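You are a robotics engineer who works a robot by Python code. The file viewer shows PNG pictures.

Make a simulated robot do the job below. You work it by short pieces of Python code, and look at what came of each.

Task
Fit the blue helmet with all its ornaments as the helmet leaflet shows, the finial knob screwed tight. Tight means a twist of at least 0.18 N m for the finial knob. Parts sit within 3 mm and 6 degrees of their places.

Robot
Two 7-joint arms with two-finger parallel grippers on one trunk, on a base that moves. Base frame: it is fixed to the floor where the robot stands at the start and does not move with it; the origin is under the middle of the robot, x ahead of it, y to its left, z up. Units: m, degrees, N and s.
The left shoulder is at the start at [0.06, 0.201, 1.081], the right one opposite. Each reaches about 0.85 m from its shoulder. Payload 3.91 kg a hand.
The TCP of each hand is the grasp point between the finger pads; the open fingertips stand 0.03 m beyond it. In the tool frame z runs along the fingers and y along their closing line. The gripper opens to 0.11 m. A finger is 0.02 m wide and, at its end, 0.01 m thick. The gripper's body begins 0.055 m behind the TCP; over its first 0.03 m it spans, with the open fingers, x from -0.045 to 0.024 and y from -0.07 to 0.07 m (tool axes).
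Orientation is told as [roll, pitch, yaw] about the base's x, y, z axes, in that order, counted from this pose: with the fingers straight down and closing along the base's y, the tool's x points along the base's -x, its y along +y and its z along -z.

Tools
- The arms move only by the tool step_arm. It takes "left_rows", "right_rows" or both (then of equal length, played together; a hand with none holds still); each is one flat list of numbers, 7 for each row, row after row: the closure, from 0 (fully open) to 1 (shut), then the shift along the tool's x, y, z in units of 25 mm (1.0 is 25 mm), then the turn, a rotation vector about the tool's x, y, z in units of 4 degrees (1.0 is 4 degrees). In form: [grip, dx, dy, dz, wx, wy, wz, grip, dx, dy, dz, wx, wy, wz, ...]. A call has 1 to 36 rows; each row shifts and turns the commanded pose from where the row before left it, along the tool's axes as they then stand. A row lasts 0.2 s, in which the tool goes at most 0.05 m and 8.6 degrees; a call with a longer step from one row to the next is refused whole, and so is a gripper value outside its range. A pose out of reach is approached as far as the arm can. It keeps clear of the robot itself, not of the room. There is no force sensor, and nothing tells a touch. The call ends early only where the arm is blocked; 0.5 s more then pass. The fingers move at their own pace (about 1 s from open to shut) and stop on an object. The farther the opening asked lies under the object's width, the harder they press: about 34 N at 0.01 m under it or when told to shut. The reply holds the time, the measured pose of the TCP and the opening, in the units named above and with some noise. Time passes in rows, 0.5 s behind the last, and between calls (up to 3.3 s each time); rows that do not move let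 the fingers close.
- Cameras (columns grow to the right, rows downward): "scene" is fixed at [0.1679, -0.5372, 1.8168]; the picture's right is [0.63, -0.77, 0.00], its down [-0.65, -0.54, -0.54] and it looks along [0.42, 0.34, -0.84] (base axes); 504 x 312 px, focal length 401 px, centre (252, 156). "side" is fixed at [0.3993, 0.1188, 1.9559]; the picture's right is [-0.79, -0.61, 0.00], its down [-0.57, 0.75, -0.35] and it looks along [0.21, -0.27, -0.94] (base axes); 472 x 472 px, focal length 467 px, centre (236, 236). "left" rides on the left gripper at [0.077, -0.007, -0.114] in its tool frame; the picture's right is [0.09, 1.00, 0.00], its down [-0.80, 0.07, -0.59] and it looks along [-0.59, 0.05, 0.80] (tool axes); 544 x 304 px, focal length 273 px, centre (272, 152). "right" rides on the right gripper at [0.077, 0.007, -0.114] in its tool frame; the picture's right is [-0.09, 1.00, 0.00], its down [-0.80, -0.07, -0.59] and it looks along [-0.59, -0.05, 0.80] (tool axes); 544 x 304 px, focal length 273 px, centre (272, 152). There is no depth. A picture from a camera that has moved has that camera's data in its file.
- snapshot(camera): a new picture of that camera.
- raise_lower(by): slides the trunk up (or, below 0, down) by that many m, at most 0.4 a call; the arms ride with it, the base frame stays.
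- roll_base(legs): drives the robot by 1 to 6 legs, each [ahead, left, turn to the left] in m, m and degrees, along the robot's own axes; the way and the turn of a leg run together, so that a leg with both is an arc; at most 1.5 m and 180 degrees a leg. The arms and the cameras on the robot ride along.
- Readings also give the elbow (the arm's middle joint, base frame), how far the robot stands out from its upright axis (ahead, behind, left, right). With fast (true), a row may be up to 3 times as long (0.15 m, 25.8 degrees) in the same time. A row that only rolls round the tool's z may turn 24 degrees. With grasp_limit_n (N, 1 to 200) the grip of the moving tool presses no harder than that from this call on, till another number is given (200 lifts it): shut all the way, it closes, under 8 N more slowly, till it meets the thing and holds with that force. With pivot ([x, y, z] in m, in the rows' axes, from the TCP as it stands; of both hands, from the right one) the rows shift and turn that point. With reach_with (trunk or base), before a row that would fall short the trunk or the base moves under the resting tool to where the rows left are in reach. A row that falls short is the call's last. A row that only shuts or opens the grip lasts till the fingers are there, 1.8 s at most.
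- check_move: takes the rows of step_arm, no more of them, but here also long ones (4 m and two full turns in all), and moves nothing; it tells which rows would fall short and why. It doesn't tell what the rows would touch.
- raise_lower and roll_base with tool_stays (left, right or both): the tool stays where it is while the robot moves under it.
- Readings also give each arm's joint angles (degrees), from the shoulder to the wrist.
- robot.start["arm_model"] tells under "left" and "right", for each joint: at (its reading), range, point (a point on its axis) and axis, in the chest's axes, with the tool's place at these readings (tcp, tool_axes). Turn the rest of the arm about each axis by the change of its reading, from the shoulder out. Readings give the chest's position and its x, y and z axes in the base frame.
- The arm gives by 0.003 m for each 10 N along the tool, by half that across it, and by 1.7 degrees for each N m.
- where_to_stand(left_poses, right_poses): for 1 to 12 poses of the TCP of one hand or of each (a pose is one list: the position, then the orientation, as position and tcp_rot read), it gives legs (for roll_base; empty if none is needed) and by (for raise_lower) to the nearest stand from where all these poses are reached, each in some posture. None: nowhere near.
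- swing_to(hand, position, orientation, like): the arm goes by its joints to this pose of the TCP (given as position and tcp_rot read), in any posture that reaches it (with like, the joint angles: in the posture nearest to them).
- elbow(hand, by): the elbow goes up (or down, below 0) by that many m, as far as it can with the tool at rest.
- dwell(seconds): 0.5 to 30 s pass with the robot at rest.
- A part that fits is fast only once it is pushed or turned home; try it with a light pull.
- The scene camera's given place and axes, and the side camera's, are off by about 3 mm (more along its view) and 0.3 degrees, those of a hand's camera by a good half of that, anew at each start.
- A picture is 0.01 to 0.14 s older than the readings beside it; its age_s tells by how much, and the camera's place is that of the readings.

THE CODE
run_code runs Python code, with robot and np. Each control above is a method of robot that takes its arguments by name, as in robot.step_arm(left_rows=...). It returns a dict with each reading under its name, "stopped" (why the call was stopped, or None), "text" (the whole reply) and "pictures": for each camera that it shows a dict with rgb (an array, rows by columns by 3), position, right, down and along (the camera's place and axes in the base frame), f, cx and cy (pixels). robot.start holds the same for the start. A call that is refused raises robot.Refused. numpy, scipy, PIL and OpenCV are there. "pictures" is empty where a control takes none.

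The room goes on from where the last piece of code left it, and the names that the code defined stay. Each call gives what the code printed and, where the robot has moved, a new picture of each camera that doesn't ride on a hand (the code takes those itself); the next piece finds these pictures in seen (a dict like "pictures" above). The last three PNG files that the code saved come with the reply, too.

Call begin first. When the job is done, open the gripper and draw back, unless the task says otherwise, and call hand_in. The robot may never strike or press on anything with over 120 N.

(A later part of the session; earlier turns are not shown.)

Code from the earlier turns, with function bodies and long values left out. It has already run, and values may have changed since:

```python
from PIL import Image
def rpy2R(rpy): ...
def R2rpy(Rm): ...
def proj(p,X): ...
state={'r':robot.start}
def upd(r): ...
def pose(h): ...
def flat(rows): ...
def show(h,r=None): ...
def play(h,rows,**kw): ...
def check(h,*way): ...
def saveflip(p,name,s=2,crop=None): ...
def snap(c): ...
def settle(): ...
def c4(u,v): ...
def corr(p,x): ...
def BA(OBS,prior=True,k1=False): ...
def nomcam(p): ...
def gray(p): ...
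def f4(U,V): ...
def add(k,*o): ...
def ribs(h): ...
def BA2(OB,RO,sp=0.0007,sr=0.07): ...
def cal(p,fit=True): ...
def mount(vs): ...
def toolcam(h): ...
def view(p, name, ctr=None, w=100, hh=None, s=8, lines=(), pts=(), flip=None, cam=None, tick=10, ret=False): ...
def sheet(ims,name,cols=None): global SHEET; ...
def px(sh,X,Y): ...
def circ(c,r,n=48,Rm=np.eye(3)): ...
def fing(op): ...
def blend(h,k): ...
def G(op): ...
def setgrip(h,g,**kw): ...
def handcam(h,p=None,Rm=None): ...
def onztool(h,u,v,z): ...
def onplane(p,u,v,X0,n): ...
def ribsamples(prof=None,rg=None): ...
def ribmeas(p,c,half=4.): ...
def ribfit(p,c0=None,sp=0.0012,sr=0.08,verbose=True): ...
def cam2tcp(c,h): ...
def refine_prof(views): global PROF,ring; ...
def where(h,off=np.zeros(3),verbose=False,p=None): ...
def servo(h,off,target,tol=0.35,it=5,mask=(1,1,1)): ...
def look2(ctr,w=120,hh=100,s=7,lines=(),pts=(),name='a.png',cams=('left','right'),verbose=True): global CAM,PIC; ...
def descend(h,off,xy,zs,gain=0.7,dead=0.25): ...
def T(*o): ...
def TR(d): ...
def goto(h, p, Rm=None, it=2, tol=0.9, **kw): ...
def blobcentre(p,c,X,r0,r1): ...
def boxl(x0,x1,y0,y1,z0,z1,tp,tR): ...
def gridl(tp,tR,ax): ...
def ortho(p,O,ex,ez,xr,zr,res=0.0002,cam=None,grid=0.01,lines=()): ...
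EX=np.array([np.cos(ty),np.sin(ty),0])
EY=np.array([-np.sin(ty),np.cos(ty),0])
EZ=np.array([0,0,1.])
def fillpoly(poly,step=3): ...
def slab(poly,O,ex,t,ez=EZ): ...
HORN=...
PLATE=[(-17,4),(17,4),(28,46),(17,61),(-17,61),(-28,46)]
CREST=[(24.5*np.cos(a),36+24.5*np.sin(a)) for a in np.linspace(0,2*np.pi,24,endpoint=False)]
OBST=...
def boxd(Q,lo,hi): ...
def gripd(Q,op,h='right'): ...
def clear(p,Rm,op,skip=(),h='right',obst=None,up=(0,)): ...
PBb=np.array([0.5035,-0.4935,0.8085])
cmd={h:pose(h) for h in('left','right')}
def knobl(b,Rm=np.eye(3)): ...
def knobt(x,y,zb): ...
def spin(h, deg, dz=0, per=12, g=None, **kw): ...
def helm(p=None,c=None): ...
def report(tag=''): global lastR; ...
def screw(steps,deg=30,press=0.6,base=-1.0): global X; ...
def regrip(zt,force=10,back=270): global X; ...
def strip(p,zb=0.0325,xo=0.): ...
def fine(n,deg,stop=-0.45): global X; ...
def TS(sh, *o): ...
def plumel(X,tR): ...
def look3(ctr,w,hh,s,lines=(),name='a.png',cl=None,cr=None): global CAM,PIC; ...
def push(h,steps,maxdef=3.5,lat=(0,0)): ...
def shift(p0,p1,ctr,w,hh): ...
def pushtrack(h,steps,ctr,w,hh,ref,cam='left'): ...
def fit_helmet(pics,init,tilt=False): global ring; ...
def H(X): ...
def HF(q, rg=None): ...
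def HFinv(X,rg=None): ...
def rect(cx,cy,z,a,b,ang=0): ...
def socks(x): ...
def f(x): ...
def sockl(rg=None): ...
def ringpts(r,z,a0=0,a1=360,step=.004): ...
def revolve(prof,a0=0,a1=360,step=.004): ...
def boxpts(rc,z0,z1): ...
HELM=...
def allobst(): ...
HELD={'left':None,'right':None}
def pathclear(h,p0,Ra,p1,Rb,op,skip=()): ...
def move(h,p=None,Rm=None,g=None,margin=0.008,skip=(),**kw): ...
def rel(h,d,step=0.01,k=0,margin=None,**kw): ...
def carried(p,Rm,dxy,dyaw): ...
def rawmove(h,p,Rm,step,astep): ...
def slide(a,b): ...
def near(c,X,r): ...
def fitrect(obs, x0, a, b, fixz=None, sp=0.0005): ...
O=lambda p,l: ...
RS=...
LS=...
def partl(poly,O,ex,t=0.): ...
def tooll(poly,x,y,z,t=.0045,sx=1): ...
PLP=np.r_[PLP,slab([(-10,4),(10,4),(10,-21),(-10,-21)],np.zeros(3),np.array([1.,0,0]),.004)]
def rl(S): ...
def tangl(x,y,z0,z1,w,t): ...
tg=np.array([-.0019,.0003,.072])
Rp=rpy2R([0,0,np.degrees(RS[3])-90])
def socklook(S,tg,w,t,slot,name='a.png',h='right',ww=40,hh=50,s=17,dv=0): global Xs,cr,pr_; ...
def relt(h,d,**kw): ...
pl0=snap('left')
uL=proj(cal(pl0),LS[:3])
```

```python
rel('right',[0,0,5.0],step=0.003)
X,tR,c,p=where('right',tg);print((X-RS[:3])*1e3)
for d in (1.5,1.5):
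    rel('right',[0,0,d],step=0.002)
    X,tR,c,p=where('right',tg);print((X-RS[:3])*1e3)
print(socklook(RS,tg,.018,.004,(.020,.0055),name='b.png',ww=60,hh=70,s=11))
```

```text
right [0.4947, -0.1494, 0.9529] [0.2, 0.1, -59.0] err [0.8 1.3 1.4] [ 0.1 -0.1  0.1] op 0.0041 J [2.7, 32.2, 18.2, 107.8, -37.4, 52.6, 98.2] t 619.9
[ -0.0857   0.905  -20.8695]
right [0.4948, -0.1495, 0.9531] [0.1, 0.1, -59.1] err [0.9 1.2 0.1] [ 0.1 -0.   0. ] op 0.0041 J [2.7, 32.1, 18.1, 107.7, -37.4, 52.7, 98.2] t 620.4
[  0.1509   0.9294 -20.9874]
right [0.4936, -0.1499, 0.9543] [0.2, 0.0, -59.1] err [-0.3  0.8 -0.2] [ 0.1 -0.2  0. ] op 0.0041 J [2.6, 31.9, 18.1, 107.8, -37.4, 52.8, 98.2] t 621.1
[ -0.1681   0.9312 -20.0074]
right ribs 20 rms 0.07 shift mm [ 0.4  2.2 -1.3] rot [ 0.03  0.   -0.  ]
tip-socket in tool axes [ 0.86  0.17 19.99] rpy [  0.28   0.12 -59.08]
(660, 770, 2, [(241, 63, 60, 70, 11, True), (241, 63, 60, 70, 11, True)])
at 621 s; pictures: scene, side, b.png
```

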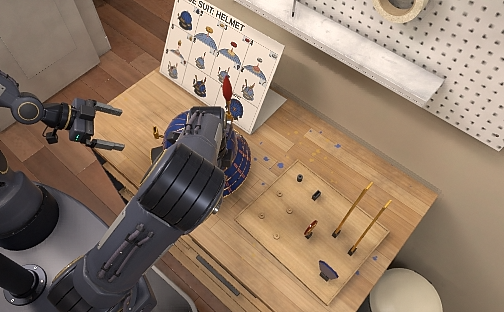

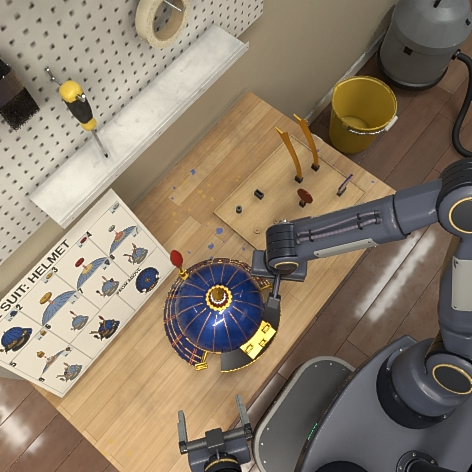

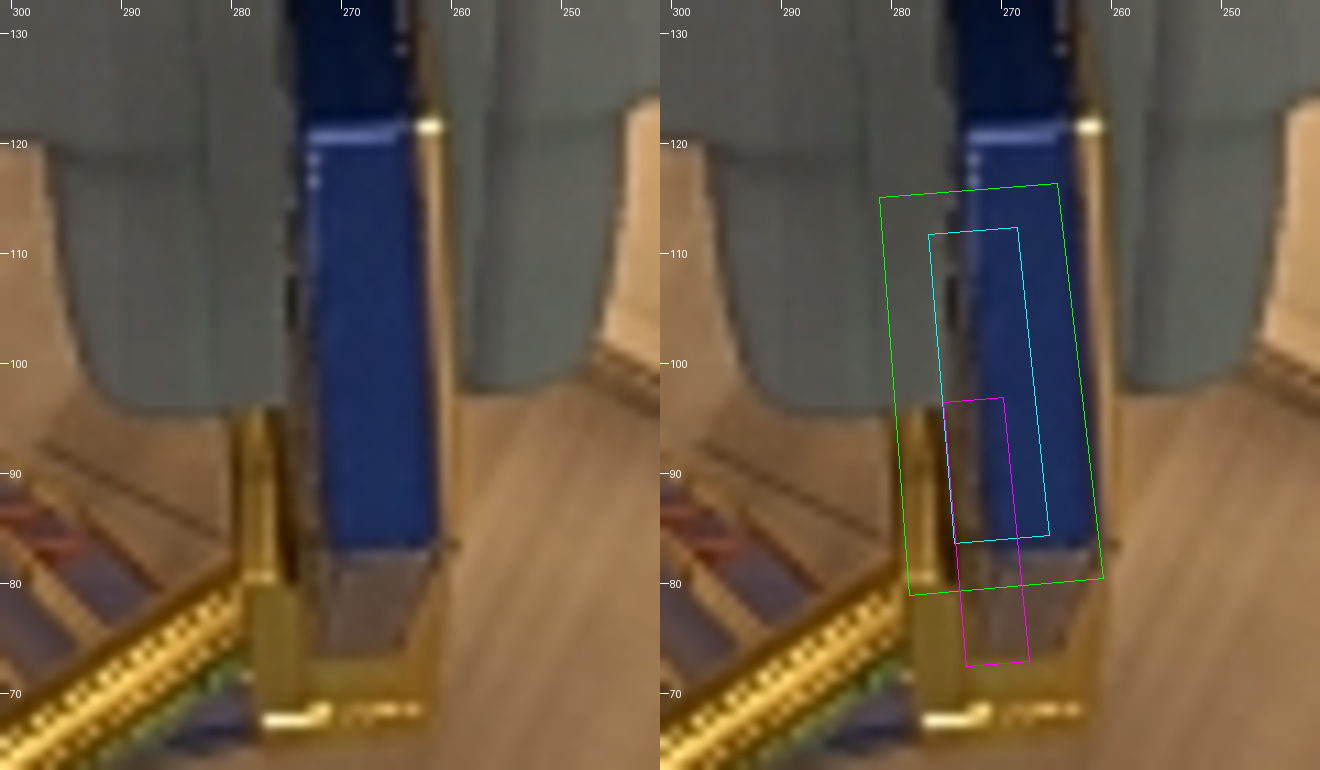

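```python
pl0=snap('left')
pushtrack('right',[2.5,2.5,2,1.5],uL,60,60,pl0)
X,tR,c,p=where('right',tg);print((X-RS[:3])*1e3)
rel('right',[0,0,5.5],step=0.003)
X,tR,c,p=where('right',tg);print((X-RS[:3])*1e3,R2rpy(tR))
print(cmd['right'][0])
```

```text
step 2.5 z 0.9518 err [ 0.9  0.7 -0.2] op 0.0041 img [0. 0. 1.]
  step 2.5 z 0.9518 err [0.7 0.9 2.3] op 0.0041 img [0.   0.   0.99]
  step 2 z 0.9517 err [0.9 0.8 4.2] op 0.0041 img [0.   0.   0.99]
  step 1.5 z 0.9517 err [1.  1.  5.7] op 0.0041 img [-0.17  0.    0.99]
[  0.7441   0.5932 -21.4411]
right [0.4951, -0.1498, 0.9518] [0.2, 0.0, -59.0] err [1.2 0.9 0.3] [ 0.1 -0.2  0.1] op 0.0041 J [2.5, 32.3, 17.9, 107.6, -37.4, 52.7, 98.1] t 623.7
[  0.747    0.6829 -21.3371] [  0.2582   0.0116 -59.1205]
[ 0.4939 -0.1507  0.9515]
at 624 s; pictures: scene, side
```

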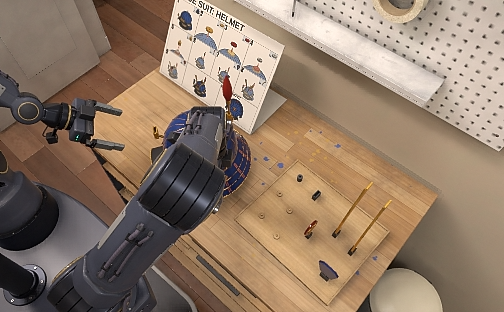

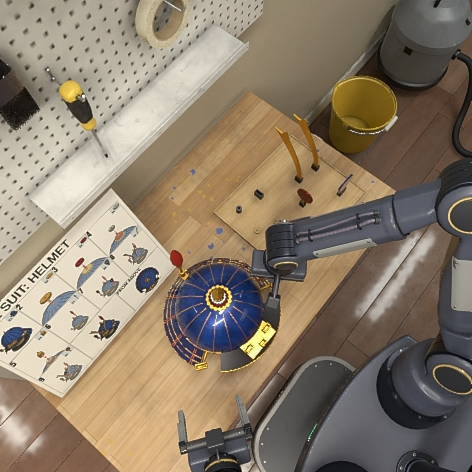

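```python
setgrip('right',G(0.020));HELD['right']=None
print(socklook(RS,tg,.018,.004,(.020,.0055),name='a.png',ww=70,hh=90,s=9))
rel('right',[0,0,60],step=0.01)
print(socklook(RS,tg,.018,.004,(.020,.0055),name='b.png',ww=70,hh=90,s=9,dv=20))
print(PLP.shape,PLP.min(0),PLP.max(0));print(PLATE);print(HORN);print(CREST);print(OBST.keys())
```

```text
right opening 0.0202 [0.4938, -0.15, 0.9491] [0.1, 0.1, -59.0] None
right ribs 15 rms 0.11 shift mm [ 2.   1.6 -1. ] rot [ 0.02  0.   -0.01]
tip-socket in tool axes [-0.07  0.35 23.57] rpy [  0.03   0.08 -59.08]
(630, 810, 2, [(236, 55, 70, 90, 9, True), (236, 55, 70, 90, 9, True)])
right [0.4955, -0.1506, 1.0116] [0.1, 0.1, -59.0] err [1.6 0.1 0.1] [ 0.1 -0.   0.1] op 0.0202 J [2.9, 26.4, 22.0, 104.1, -32.9, 61.9, 94.9] t 626.3
right ribs 52 rms 0.08 shift mm [ 0.1  1.3 -2. ] rot [ 0.04 -0.01 -0.01]
tip-socket in tool axes [ -0.09  -0.11 -37.32] rpy [  0.02   0.14 -59.07]
(630, 810, 2, [(237, 42, 70, 90, 9, True), (237, 42, 70, 90, 9, True)])
(918, 3) [-0.028  -0.0025 -0.021 ] [0.028  0.0025 0.061 ]
[(-17, 4), (17, 4), (28, 46), (17, 61), (-17, 61), (-28, 46)]
[(-4, 0), (-3, 20), (3, 45), (13, 72), (30, 100), (48, 122), (65, 155), (78, 139), (100, 142), (70, 112), (48, 86), (28, 60), (15, 36), (9, 15), (7, 0)]
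[(np.float64(24.5), np.float64(36.0)), (np.float64(23.665182744082173), np.float64(42.34106660501176)), (np.float64(21.21762239271875), np.float64(48.25)), (np.float64(17.324116139070416), np.float64(53.32411613907041)), (np.float64(12.250000000000004), np.float64(57.217622392718745)), (np.float64(6.341066605011764), np.float64(59.66518274408217)), (np.float64(1.5001923289555077e-15), np.float64(60.5)), (np.float64(-6.341066605011755), np.float64(59.66518274408217)), (np.float64(-12.249999999999995), np.float64(57.21762239271875)), (np.float64(-17.324116139070412), np.float64(53.32411613907041)), (np.float64(-21.21762239271874), np.float64(48.25000000000001)), (np.float64(-23.66518274408217), np.float64(42.34106660501176)), (np.float64(-24.5), np.float64(36.0)), (np.float64(-23.665182744082177), np.float64(29.658933394988253)), (np.float64(-21.217622392718752), np.float64(23.750000000000007)), (np.float64(-17.324116139070423), np.float64(18.675883860929595)), (np.float64(-12.25000000000001), np.float64(14.782377607281258)), (np.float64(-6.341066605011777), np.float64(12.33481725591783)), (np.float64(-4.500576986866523e-15), np.float64(11.5)), (np.float64(6.341066605011747), np.float64(12.334817255917823)), (np.float64(12.249999999999984), np.float64(14.782377607281244)), (np.float64(17.32411613907041), np.float64(18.67588386092958)), (np.float64(21.21762239271874), np.float64(23.74999999999999)), (np.float64(23.66518274408217), np.float64(29.65893339498822))]
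dict_keys(['horn1', 'horn2', 'crest', 'plateB', 'leaflet', 'shelf', 'bench', 'holders'])
at 626 s; pictures: scene, side, a.png, b.png
```

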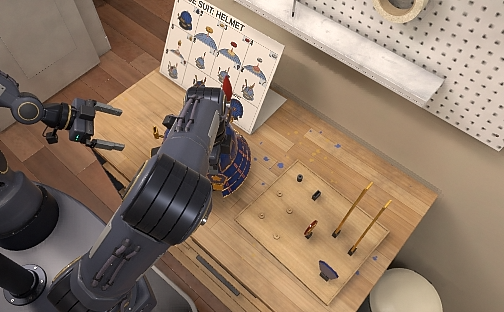

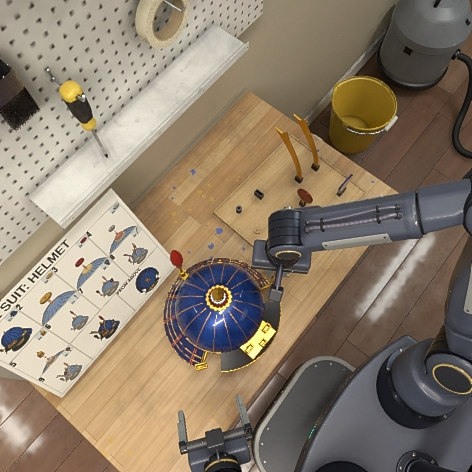

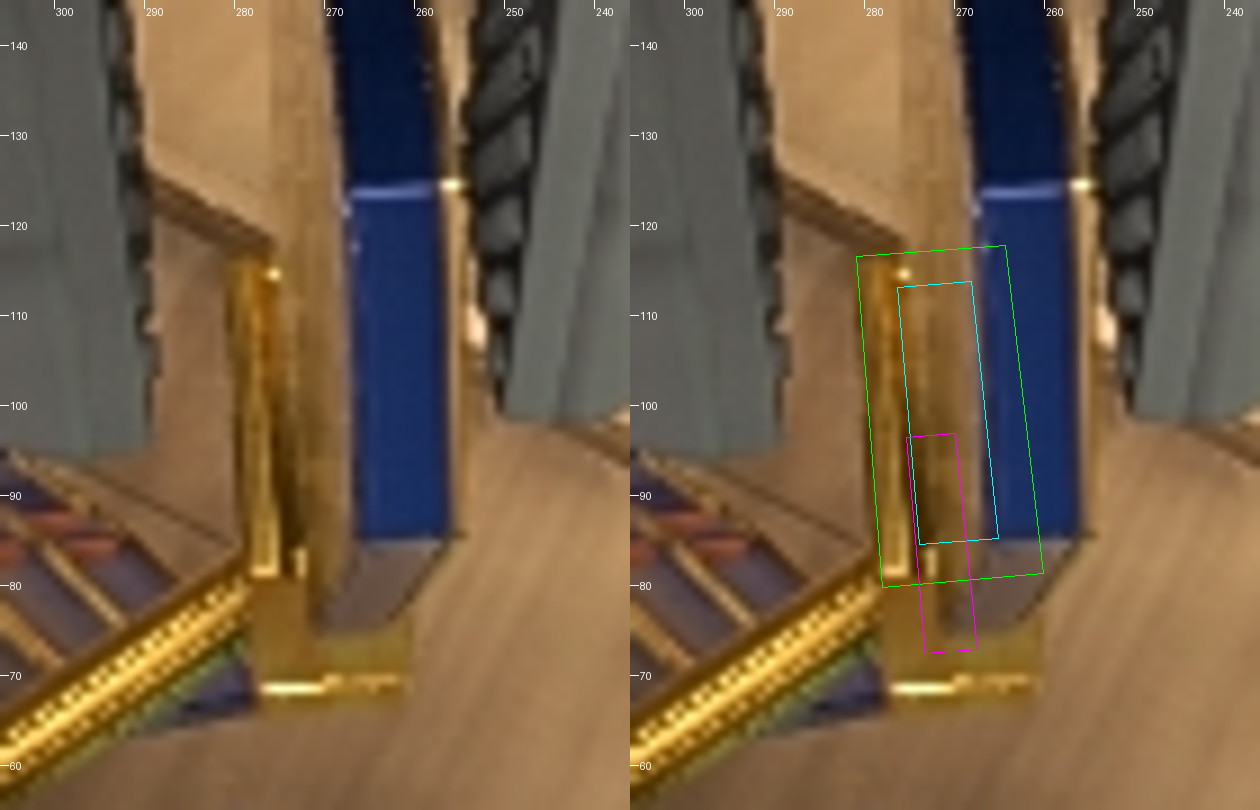

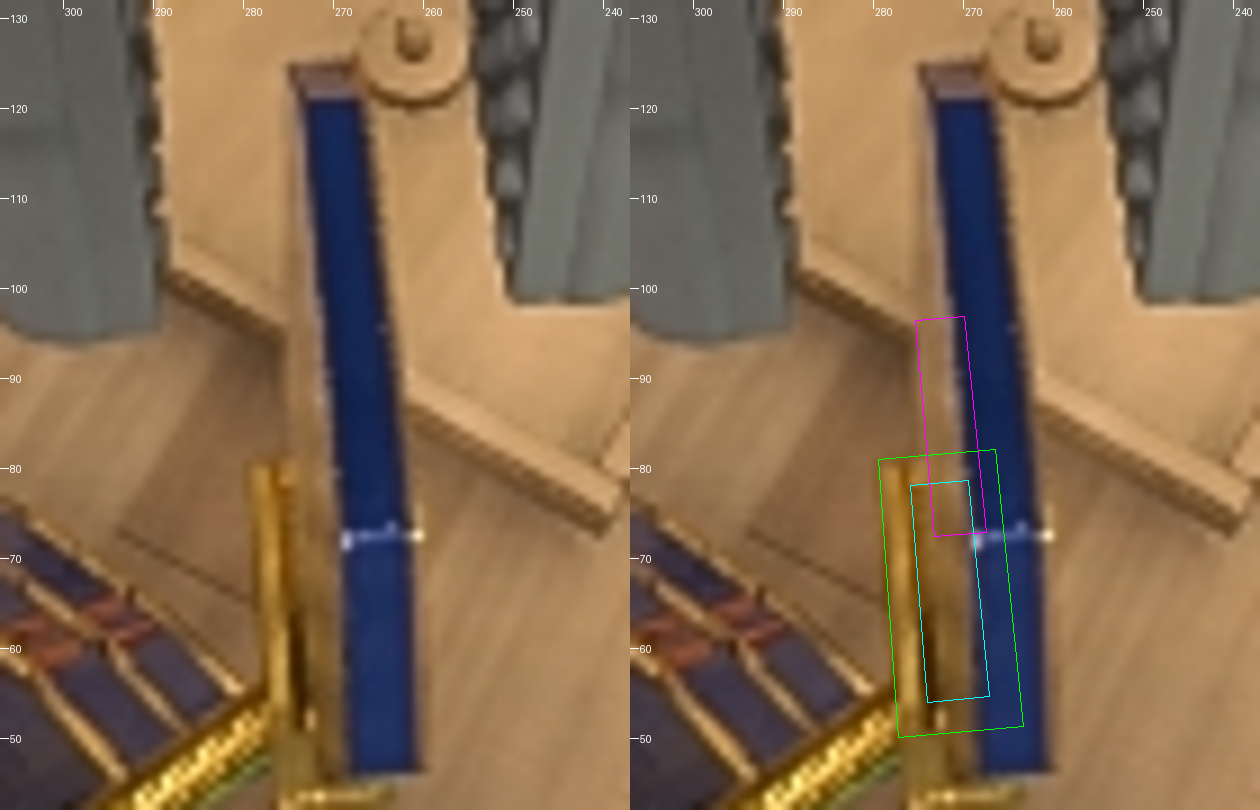

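```python
a=np.radians(RS[3]);nR=np.array([np.cos(a),np.sin(a),0]);exR=np.array([-np.sin(a),np.cos(a),0])
print(nR,exR,cmd['right'][1][:,0],cmd['right'][1][:,1])
HELM['plateA']=HFinv(np.r_[slab(PLATE,RS[:3]-[0,0,.001],exR,.010),slab(PLATE,RS[:3]-[0,0,.001],exR,.002)])
print(HELM['plateA'].min(0),HELM['plateA'].max(0))
print(PBb,EX,EY,Rp)
```

```text
[1.     0.0094 0.    ] [-0.0094  1.      0.    ] [-0.5128  0.8585  0.0006] [0.8585 0.5128 0.0006]
[-0.0623 -0.1543  0.9039] [-0.0484 -0.0977  0.9609]
[ 0.5035 -0.4935  0.8085] [ 0.9959 -0.0906  0.    ] [0.0906 0.9959 0.    ] [[-0.5125  0.8587  0.    ]
 [ 0.8587  0.5125  0.    ]
 [ 0.      0.     -1.    ]]
at 626 s; pictures: none, as the robot has not moved
```

```python
a=RS[3];exR=np.array([-np.sin(a),np.cos(a),0])
HELM['plateA']=HFinv(np.r_[slab(PLATE,RS[:3]-[0,0,.001],exR,.010),slab(PLATE,RS[:3]-[0,0,.001],exR,.002)])
print(HELM['plateA'].min(0),HELM['plateA'].max(0))
rel('right',[0,0,20],step=0.01)
move('right',[0.49,-0.30,1.03],[0,0,-80])
move('right',[PBb[0],PBb[1],0.93],[0,0,-95.2],g=G(0.024),step=0.025)
settle();p=snap('right');c=cal(p)
L=partl(PLATE,PBb,EY,.0045)
sheet([view(p,None,PBb+[0,0,.035],70,110,8),view(p,None,PBb+[0,0,.035],70,110,8,lines=L)],'a.png')
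```

```text
[-0.0753 -0.1519  0.9039] [-0.0354 -0.1     0.9609]
right [0.4937, -0.149, 1.0315] [0.1, 0.1, -59.1] err [-0.2  1.7  0. ] [ 0.1 -0.   0. ] op 0.0202 J [2.3, 24.5, 22.6, 102.8, -31.2, 65.0, 94.0] t 627.3
[clear (0.0403, 'plateA', 'tip', np.float64(0.23)) ] right [0.4903, -0.2986, 1.027] [-0.1, 0.0, -80.4] err [ 0.3  1.4 -3. ] [-0.   0.1 -0.4] op 0.0202 J [16.7, 16.8, 12.7, 101.9, -26.8, 62.6, 88.2] t 628.9
[clear (0.0314, 'plateB', 'tip', np.float64(1.0)) ] right [0.5024, -0.4927, 0.9286] [-0.1, 0.0, -94.9] err [-1.1  0.8 -1.4] [0.  0.1 0.3] op 0.0241 J [36.8, 31.8, 5.0, 84.3, -24.0, 55.1, 74.3] t 631.1
at 632 s; pictures: scene, side, a.png
```

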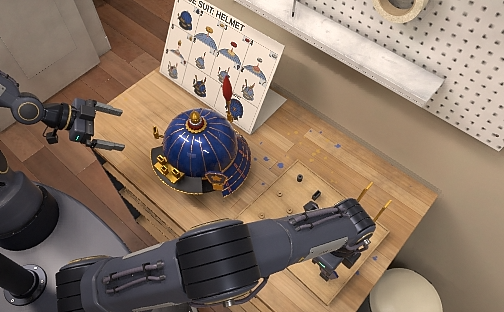

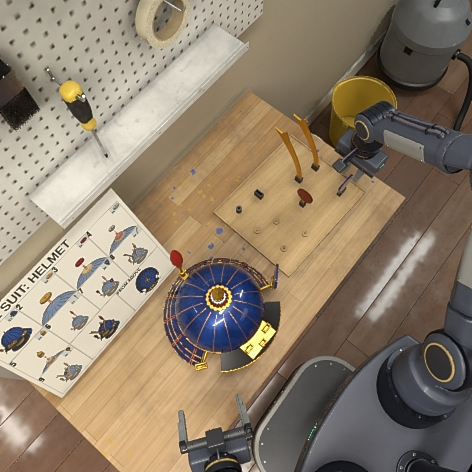

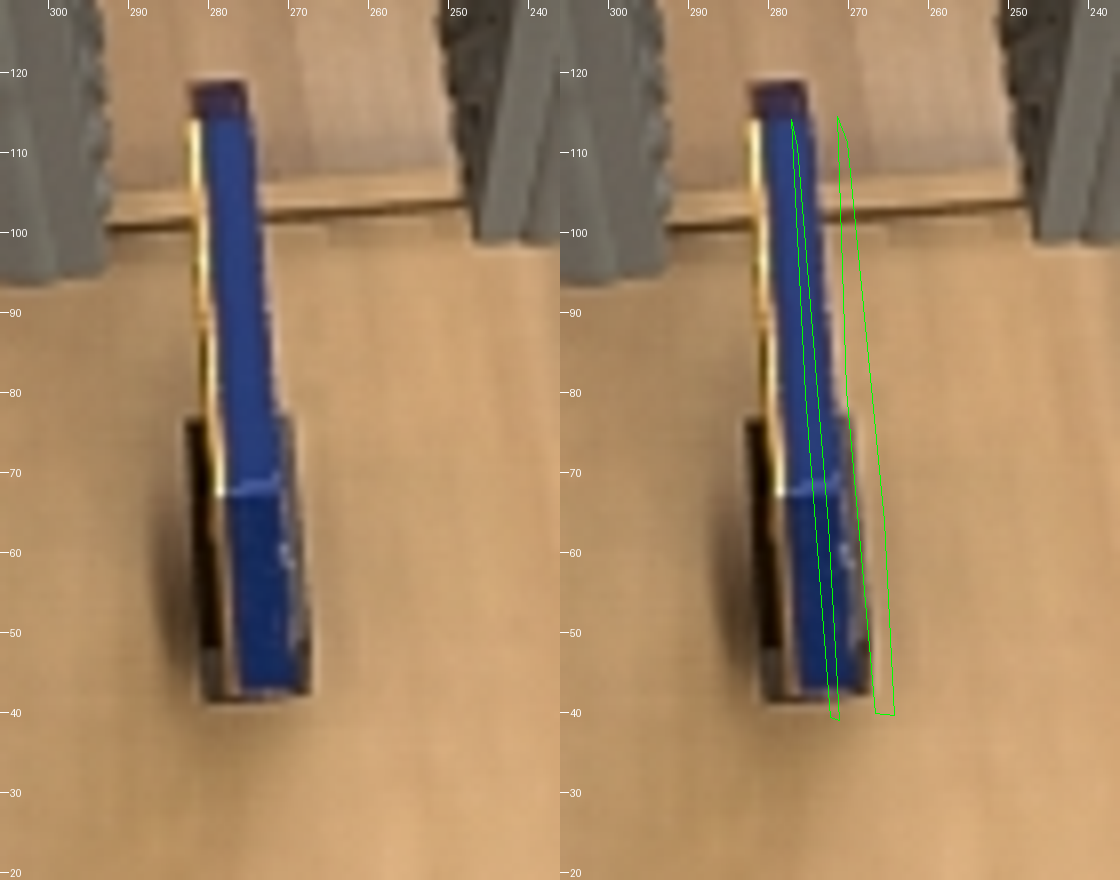

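```python
PB2=PBb+EX*0.0030-EY*0.002
move('right',[PB2[0],PB2[1],0.903],[0,0,-95.2],step=0.01,margin=None)
settle();p=snap('right');c=cal(p)
L=partl(PLATE,PB2,EY,.0045)+[(rect(PB2[0],PB2[1],PB2[2],.0055,.0125,np.radians(-5.2)),(255,0,255))]
sheet([view(p,None,PB2+[0,0,.035],70,110,8),view(p,None,PB2+[0,0,.035],70,110,8,lines=L)],'a.png')
```

```text
right [0.5051, -0.4972, 0.9043] [-0.1, -0.1, -94.9] err [-1.2 -1.4  1.3] [-0.1  0.1  0.3] op 0.0241 J [38.8, 35.1, 6.4, 83.6, -26.0, 52.7, 75.2] t 632.6
at 633 s; pictures: scene, side, a.png
```

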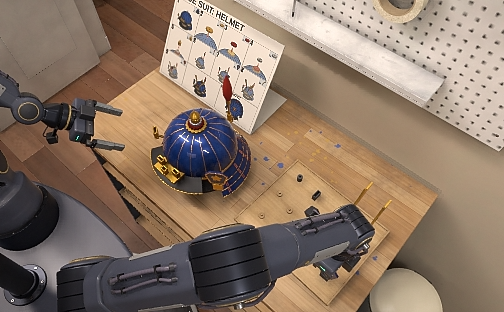

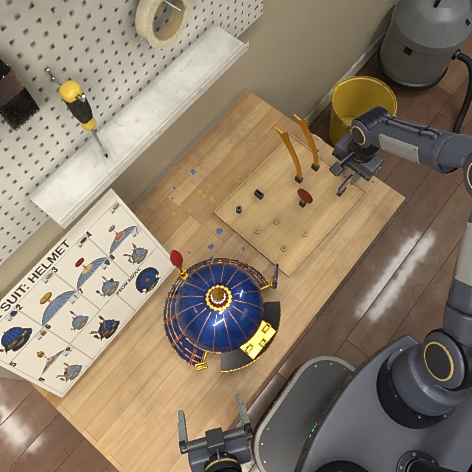

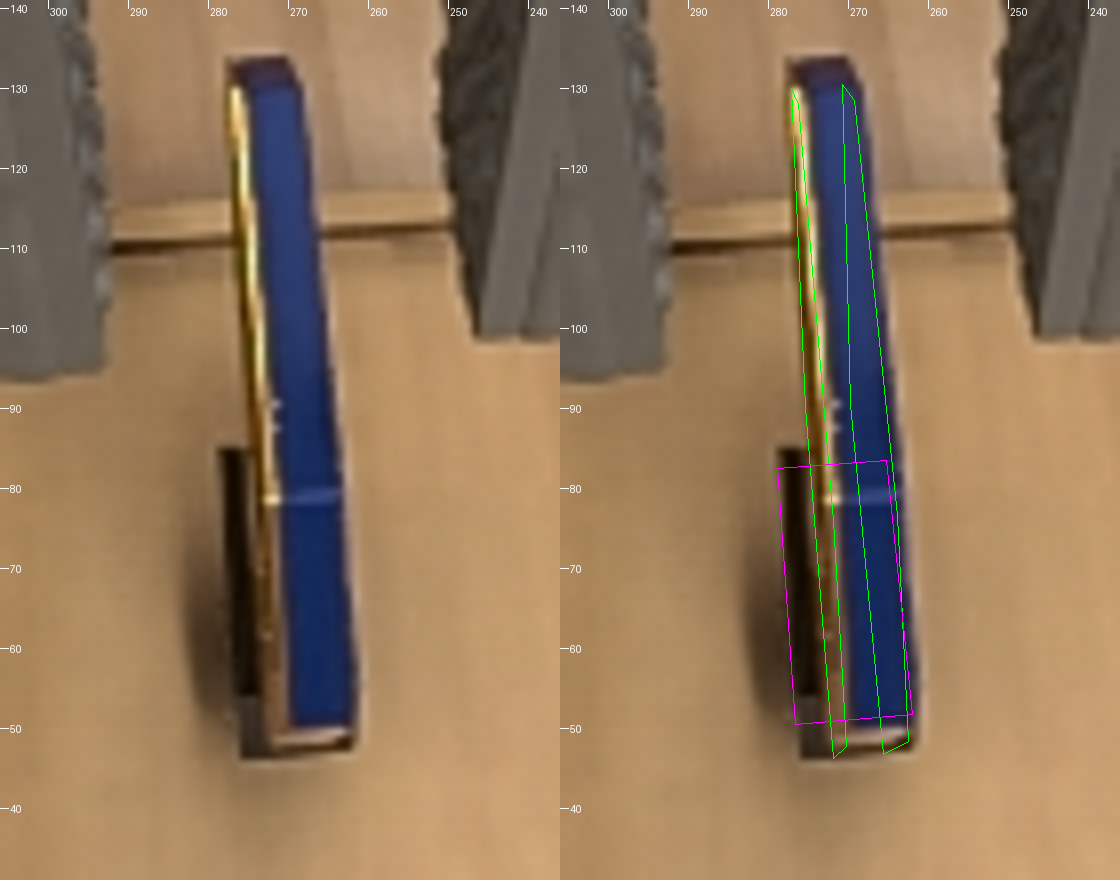

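```python
PB2=PB2-EY*0.0008
move('right',[PB2[0],PB2[1],0.8605],[0,0,-95.3],step=0.008,margin=None)
settle();p=snap('right');c=cal(p)
tp,tR=pose('right');print((PB2-tp)@tR*1e3)
L=partl(PLATE,PB2,EY,.0045)+[(rect(PB2[0],PB2[1],PB2[2],.0055,.0125,np.radians(-5.2)),(255,0,255))]
sheet([view(p,None,PB2+[0,0,.030],80,130,7),view(p,None,PB2+[0,0,.030],80,130,7,lines=L)],'a.png')
```

```text
right [0.5066, -0.4957, 0.8601] [0.0, 0.2, -95.3] err [ 0.4  0.9 -0.4] [ 0.2 -0.   0. ] op 0.0241 J [39.5, 39.8, 5.1, 83.7, -26.4, 47.4, 75.7] t 634.7
[-0.9622 -0.1947 51.697 ]
at 635 s; pictures: scene, side, a.png
```

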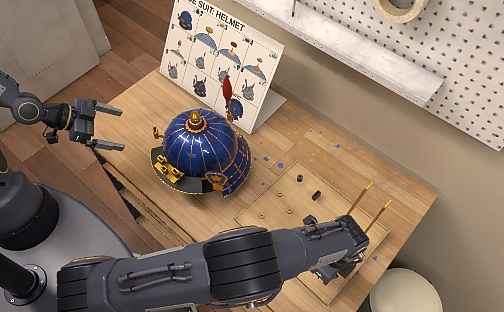

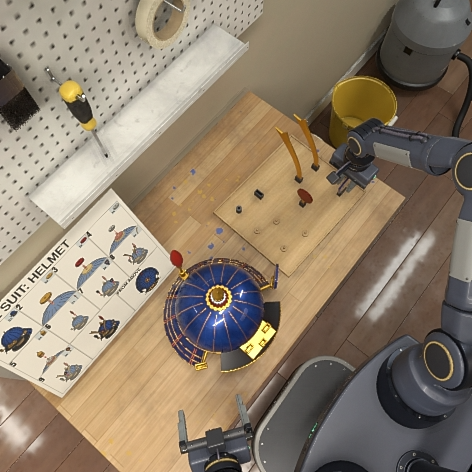

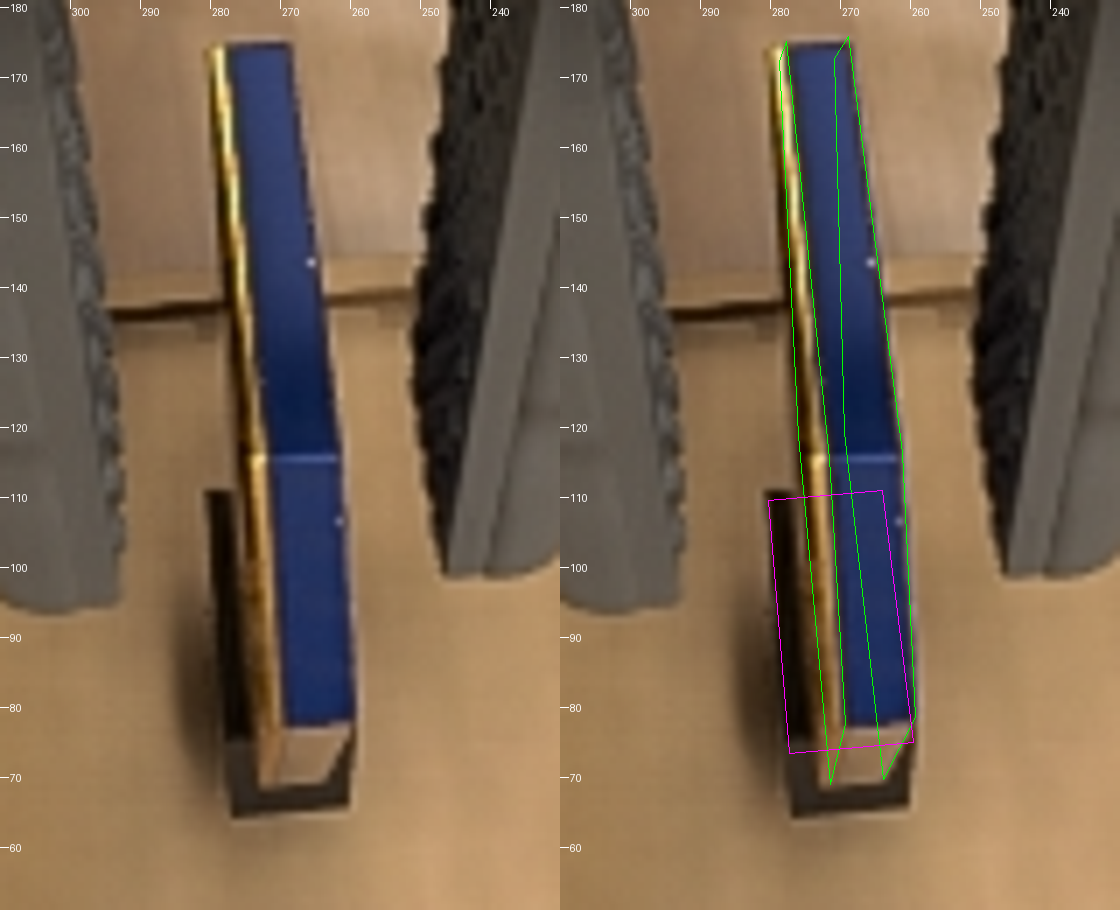

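```python
setgrip('right',G(0.009));setgrip('right',1.0,grasp_limit_n=200)
settle();p0=snap('right');tp,tR=pose('right');zhB=tp[2]-PB2[2];print((PB2-tp)@tR*1e3)
OBST.pop('plateB')
for d in (4,8,12,16):
    rel('right',[0,0,d],step=0.005)
settle();p1=snap('right')
tcm=toolcam('right') if 'toolcam' in globals() else None
sheet([view(p0,None,(270,115),80,130,7),view(p1,None,(270,115),80,130,7)],'a.png')
```

```text
right opening 0.008 [0.5068, -0.4953, 0.8604] [0.0, 0.2, -95.3] None
right opening 0.0042 [0.5067, -0.4959, 0.8605] [-0.1, 0.3, -95.3] None
[-1.1544 -0.3124 51.9925]
right [0.506, -0.4974, 0.8645] [-0.1, 0.3, -95.3] err [-0.4 -1.1  0.1] [0.2 0.1 0. ] op 0.0042 J [39.3, 39.6, 5.1, 83.3, -26.2, 48.3, 75.5] t 637.6
right [0.5069, -0.4965, 0.8736] [-0.1, 0.2, -95.3] err [ 0.5 -0.2  1.2] [0.1 0.1 0. ] op 0.0042 J [39.0, 38.6, 5.2, 83.4, -25.9, 49.2, 75.5] t 638.4
right [0.5079, -0.4966, 0.8867] [0.1, 0.2, -95.2] err [ 1.5 -0.3  2.3] [ 0.1 -0.1  0.1] op 0.0042 J [38.7, 37.3, 5.4, 83.1, -25.4, 50.6, 75.2] t 639.3
right [0.5075, -0.4948, 0.8991] [0.0, 0.2, -95.2] err [ 1.1  1.5 -1.3] [ 0.1 -0.   0.1] op 0.0042 J [38.3, 35.7, 5.5, 83.4, -24.9, 52.1, 75.0] t 640.3
at 641 s; pictures: scene, side, a.png
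```

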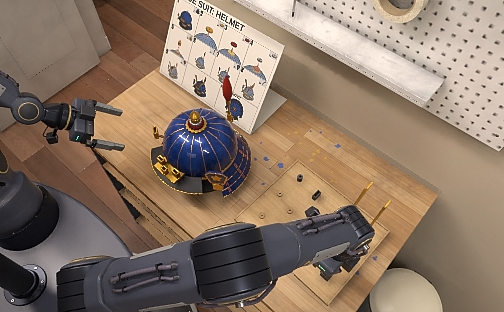

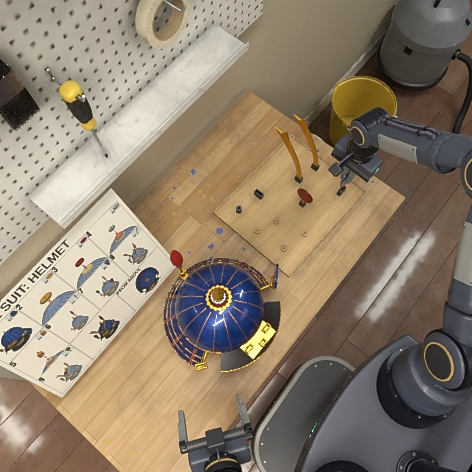

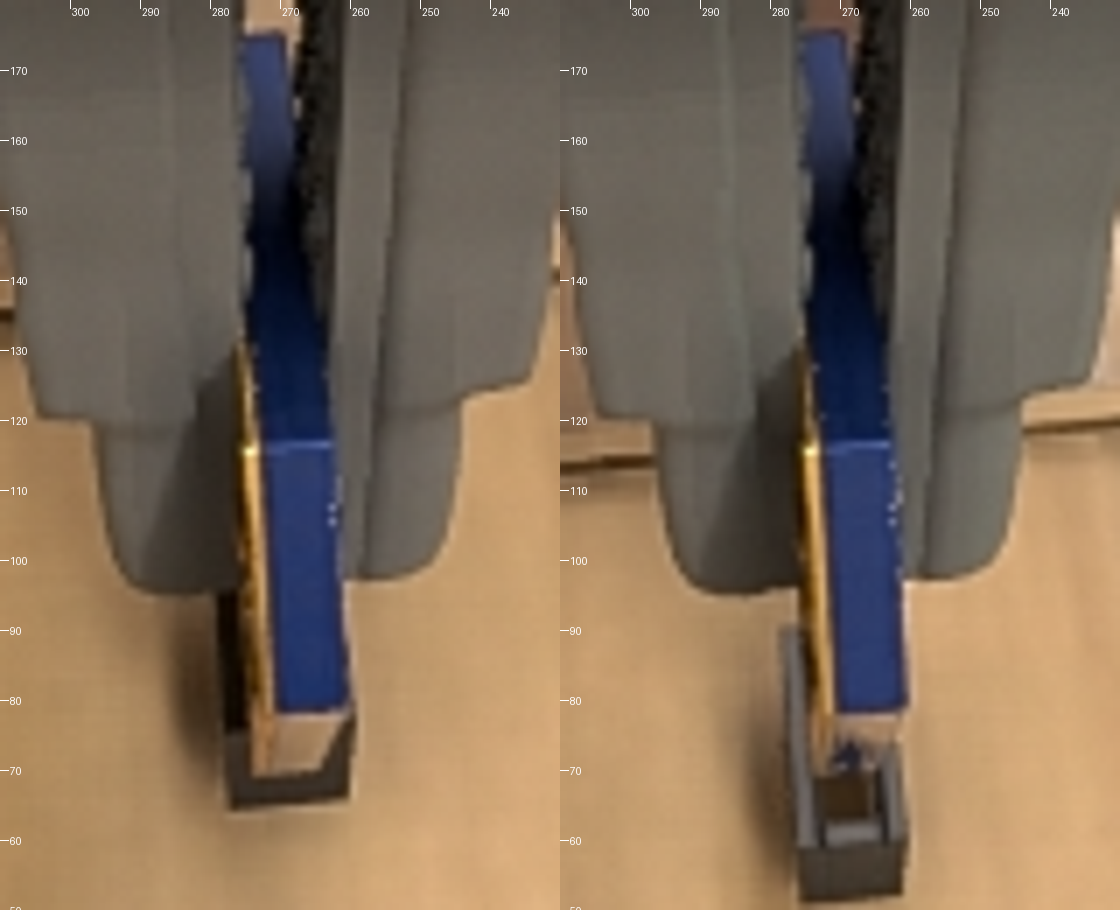

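```python
def handpts(h):
    op=state['r'][h+'_opening'];sg=1 if h=='right' else -1
    B=[([-.012,op/2,-.055],[.012,op/2+.016,.03]),([-.012,-op/2-.016,-.055],[.012,-op/2,.03]),([-.046,-.07,-.102],[.024,.07,-.055]),([-.04,-.04,-.30],[.04,.04,-.1]),([.03,.007*sg-.024,-.15],[.102,.007*sg+.024,-.106])]
    Q=[]
    for lo,hi in B:
        g=[np.linspace(l,u,max(2,int((u-l)/.008)+1)) for l,u in zip(lo,hi)];Q.append(np.stack(np.meshgrid(*g),-1).reshape(-1,3))
    p,Rm=pose(h);return p+np.concatenate(Q)@Rm.T
OBST['lefthand']=handpts('left')
tgB=np.array([-0.0017,-0.0003,zhB+0.020])
HELD['right']=np.c_[PLP[:,0]+tgB[0],PLP[:,1],zhB-PLP[:,2]]
move('right',[0.49,-0.48,1.02],[0,0,-95],step=0.025,margin=None)
move('right',[0.42,-0.27,1.07],[0,0,-50])
move('right',[0.41,-0.05,1.07],[0,0,10])
move('right',[0.47,0.06,1.07],[0,0,53])
RpL=rpy2R([0,0,53]);print(LS,np.degrees(LS[3]))
move('right',LS[:3]+[0,0,0.04]-RpL@tgB,RpL,step=0.02)
settle()
pl=snap('left');Image.fromarray(np.asarray(pl['rgb']).astype('uint8')).rotate(180).resize((1088,608),Image.BICUBIC).save('b.png')
print(socklook(LS,tgB,.018,.004,(.020,.0055),name='a.png',ww=70,hh=90,s=9,dv=20))
```

```text
right [0.4889, -0.4794, 1.0194] [0.0, 0.2, -95.2] err [-1.1  0.6 -0.6] [ 0.2 -0.  -0.2] op 0.0042 J [34.5, 21.7, 6.4, 83.9, -21.5, 66.0, 73.8] t 642.3
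[clear (0.1222, 'crest', 'held', np.float64(0.11)) ] right [0.4222, -0.2684, 1.0734] [-0.1, 0.1, -49.8] err [2.2 1.6 3.4] [0.  0.1 0.2] op 0.0042 J [18.1, 3.1, 19.7, 111.7, -22.9, 67.7, 60.5] t 644.4
[clear (0.0677, 'plateA', 'held', np.float64(0.59)) ] right [0.4096, -0.0514, 1.0683] [0.0, -0.2, 10.0] err [-0.4 -1.4 -1.7] [ 0.  -0.2  0. ] op 0.0042 J [-2.9, 22.6, 40.4, 109.1, -30.9, 70.8, 47.6] t 646.8
[clear (0.0527, 'dome', 'held', np.float64(0.58)) ] right [0.47, 0.0613, 1.0722] [0.0, -0.2, 53.0] err [0.  1.3 2.2] [ 0.2 -0.1  0. ] op 0.0042 J [-14.2, 45.8, 44.9, 85.2, -42.8, 81.7, 15.5] t 649.0
[ 0.5112  0.1003  0.9011 -0.646   0.0055  0.0127] -37.0121864066234
[clear (0.0355, 'dome', 'held', np.float64(1.0)) ] right [0.5095, 0.0993, 1.0118] [-0.1, 0.0, 52.9] err [-0.5  0.2 -1.3] [-0.1 -0.1 -0.1] op 0.0042 J [-17.3, 57.6, 41.0, 76.8, -48.4, 78.6, 14.9] t 651.0
right ribs 54 rms 0.11 shift mm [ 1.5  0.8 -1. ] rot [ 0.03  0.03 -0.03]
tip-socket in tool axes [ -0.5   -1.98 -38.33] rpy [-0.11  0.14 52.91]
(630, 810, 2, [(238, 40, 70, 90, 9, True), (238, 40, 70, 90, 9, True)])
at 652 s; pictures: scene, side, b.png, a.png
```

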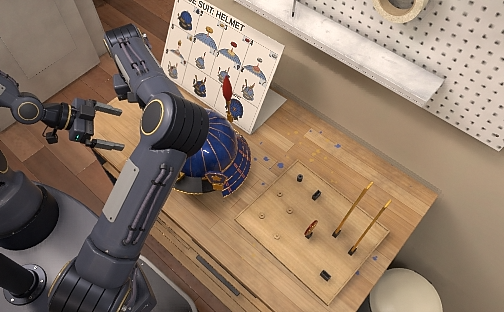

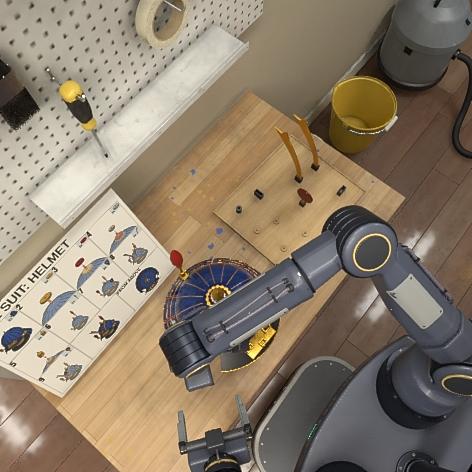

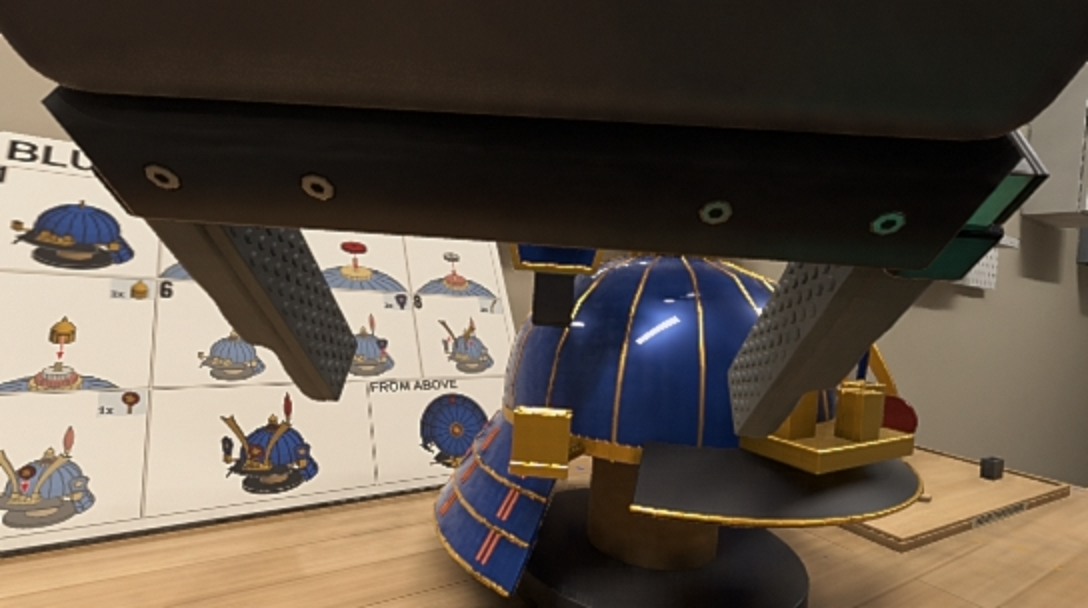

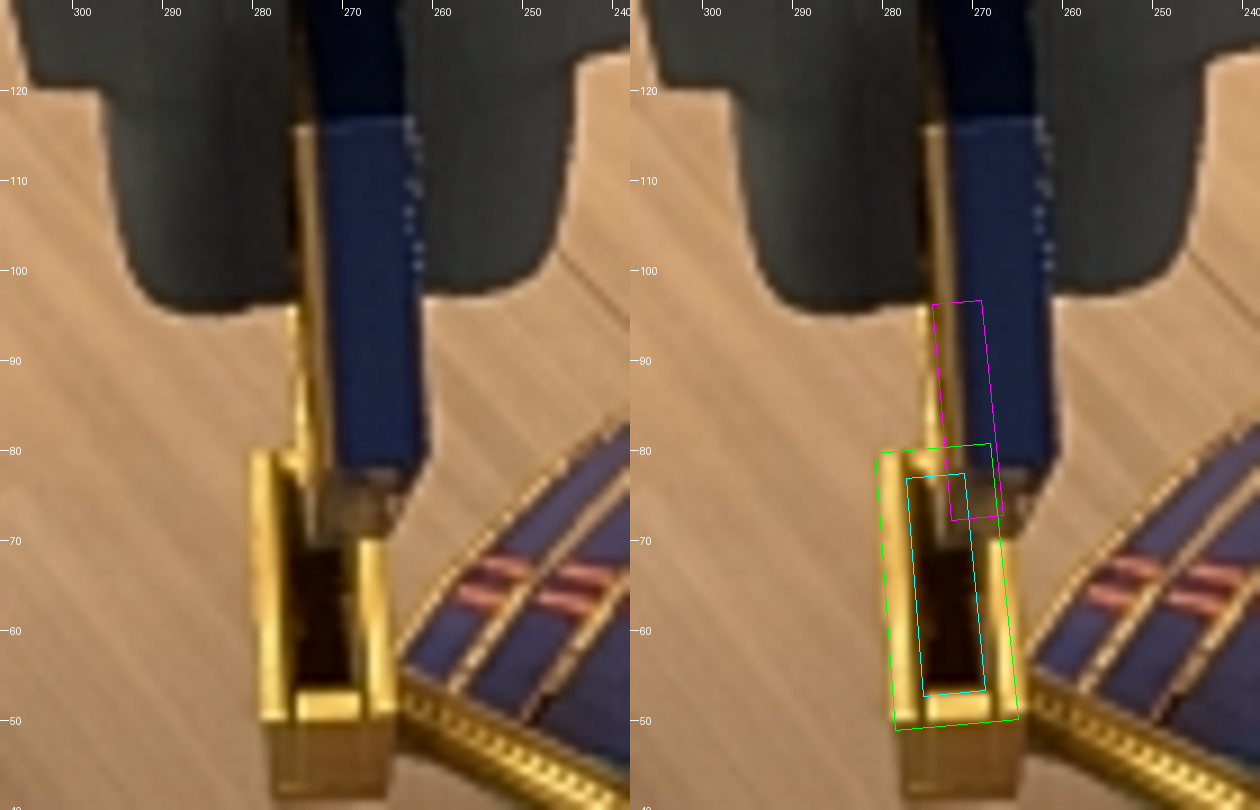

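```python
relt('right',[0.3,1.5,32],step=0.008)
settle()
def sidelook(S,name='b.png',xr=(-.035,.035),zr=(-.03,.045),res=.0001,sg=1,lines=()):
    global pl_,cl_
    pl_=snap('left');cl_=ribfit(pl_);a=S[3];ex=np.array([-np.sin(a),np.cos(a),0])*sg
    im=ortho(pl_,S[:3],ex,EZ,xr,zr,res,cam=cl_,lines=lines);im.save(name);return im
sidelook(LS,sg=-1)
print(socklook(LS,tgB,.018,.004,(.020,.0055),name='a.png',ww=40,hh=50,s=17))
```

```text
right [0.51, 0.0985, 0.9823] [-0.1, 0.1, 52.9] err [ 1.6 -1.3  1.6] [-0.1  0.  -0.1] op 0.0042 J [-16.7, 59.6, 39.3, 79.0, -49.9, 74.6, 15.9] t 652.9
left ribs 33 rms 0.09 shift mm [ 0.7  0.4 -0.8] rot [0.02 0.02 0.  ]
right ribs 42 rms 0.12 shift mm [ 1.1  1.2 -1.4] rot [ 0.03  0.04 -0.04]
tip-socket in tool axes [-0.22 -2.35 -7.27] rpy [-0.02  0.19 52.95]
(680, 850, 2, [(254, 55, 40, 50, 17, True), (254, 55, 40, 50, 17, True)])
at 653 s; pictures: scene, side, b.png, a.png
```

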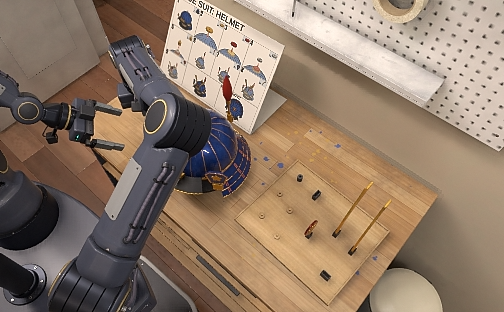

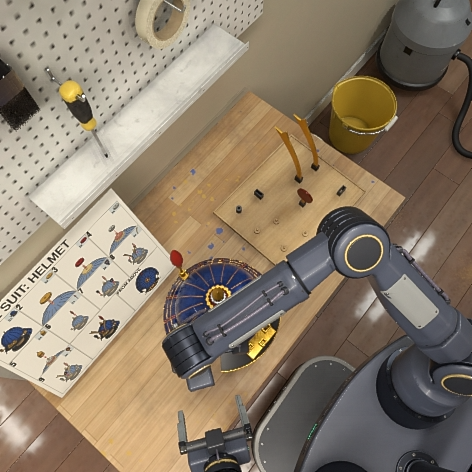

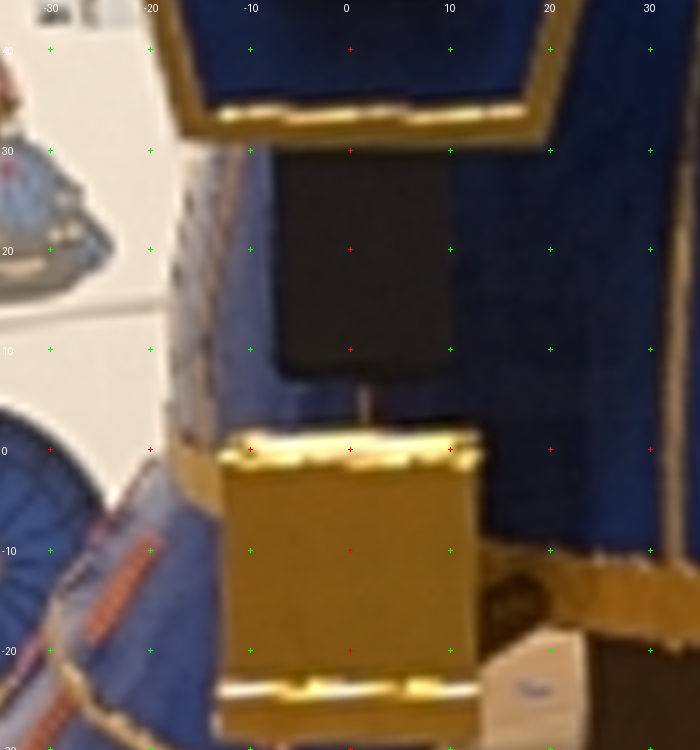

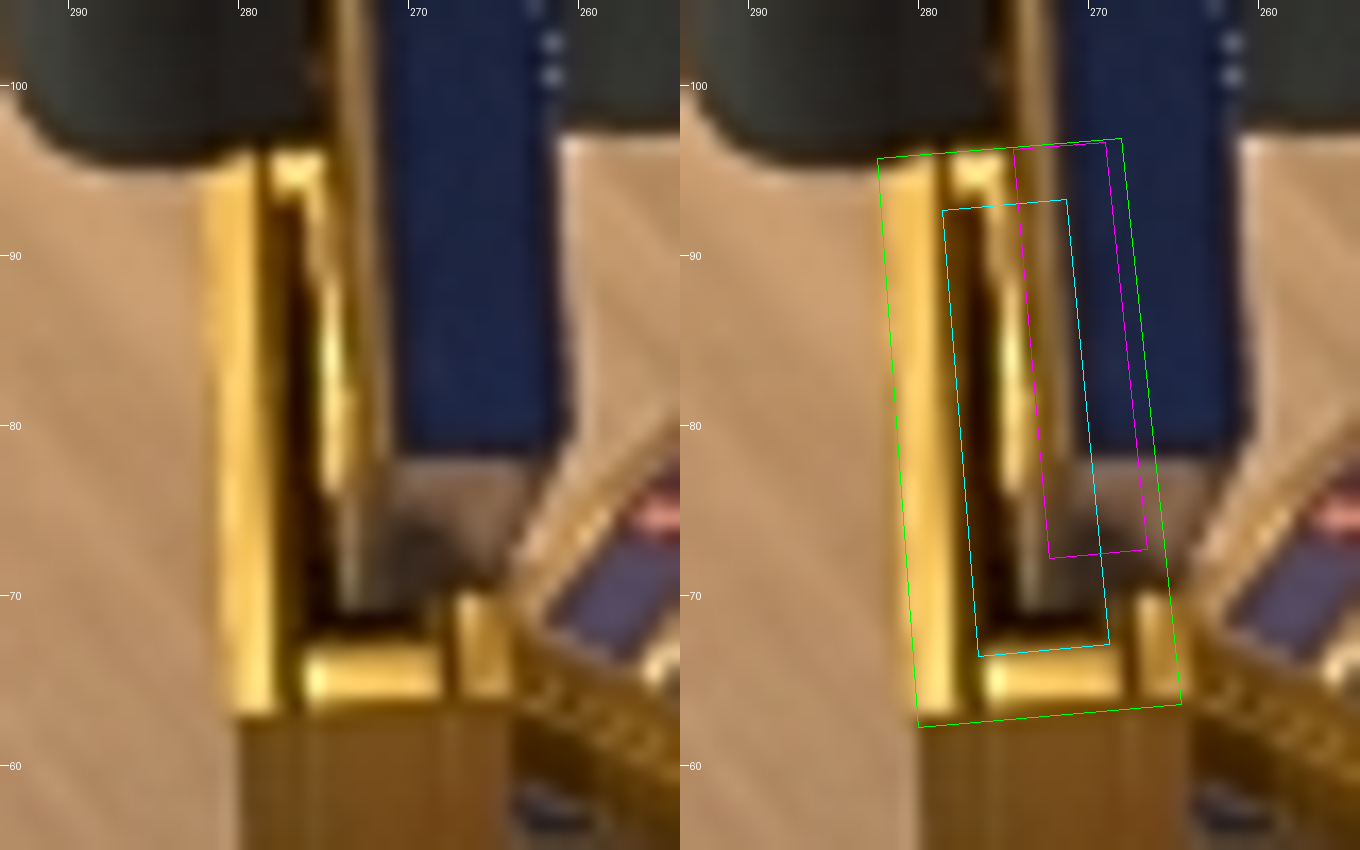

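```python
tgB=np.array([-0.0003,-0.0001,0.0723])
relt('right',[-1.1,1.9,4.5],step=0.004)
settle()
sidelook(LS,sg=-1)
print(socklook(LS,tgB,.018,.004,(.020,.0055),name='a.png',ww=40,hh=50,s=17))
```

```text
right [0.5101, 0.1012, 0.9762] [-0.1, 0.0, 52.9] err [ 2.5 -0.6  0. ] [-0.  -0.1 -0.1] op 0.0042 J [-16.8, 60.1, 38.9, 79.1, -50.2, 74.0, 16.1] t 654.1
left ribs 33 rms 0.1 shift mm [ 0.8  0.4 -0.8] rot [0.02 0.02 0.  ]
right ribs 37 rms 0.14 shift mm [ 1.   1.5 -0.5] rot [ 0.03  0.05 -0.04]
tip-socket in tool axes [-0.16 -1.05 -1.57] rpy [ 0.01  0.2  52.81]
(680, 850, 2, [(252, 56, 40, 50, 17, True), (252, 56, 40, 50, 17, True)])
at 655 s; pictures: scene, side, b.png, a.png
```

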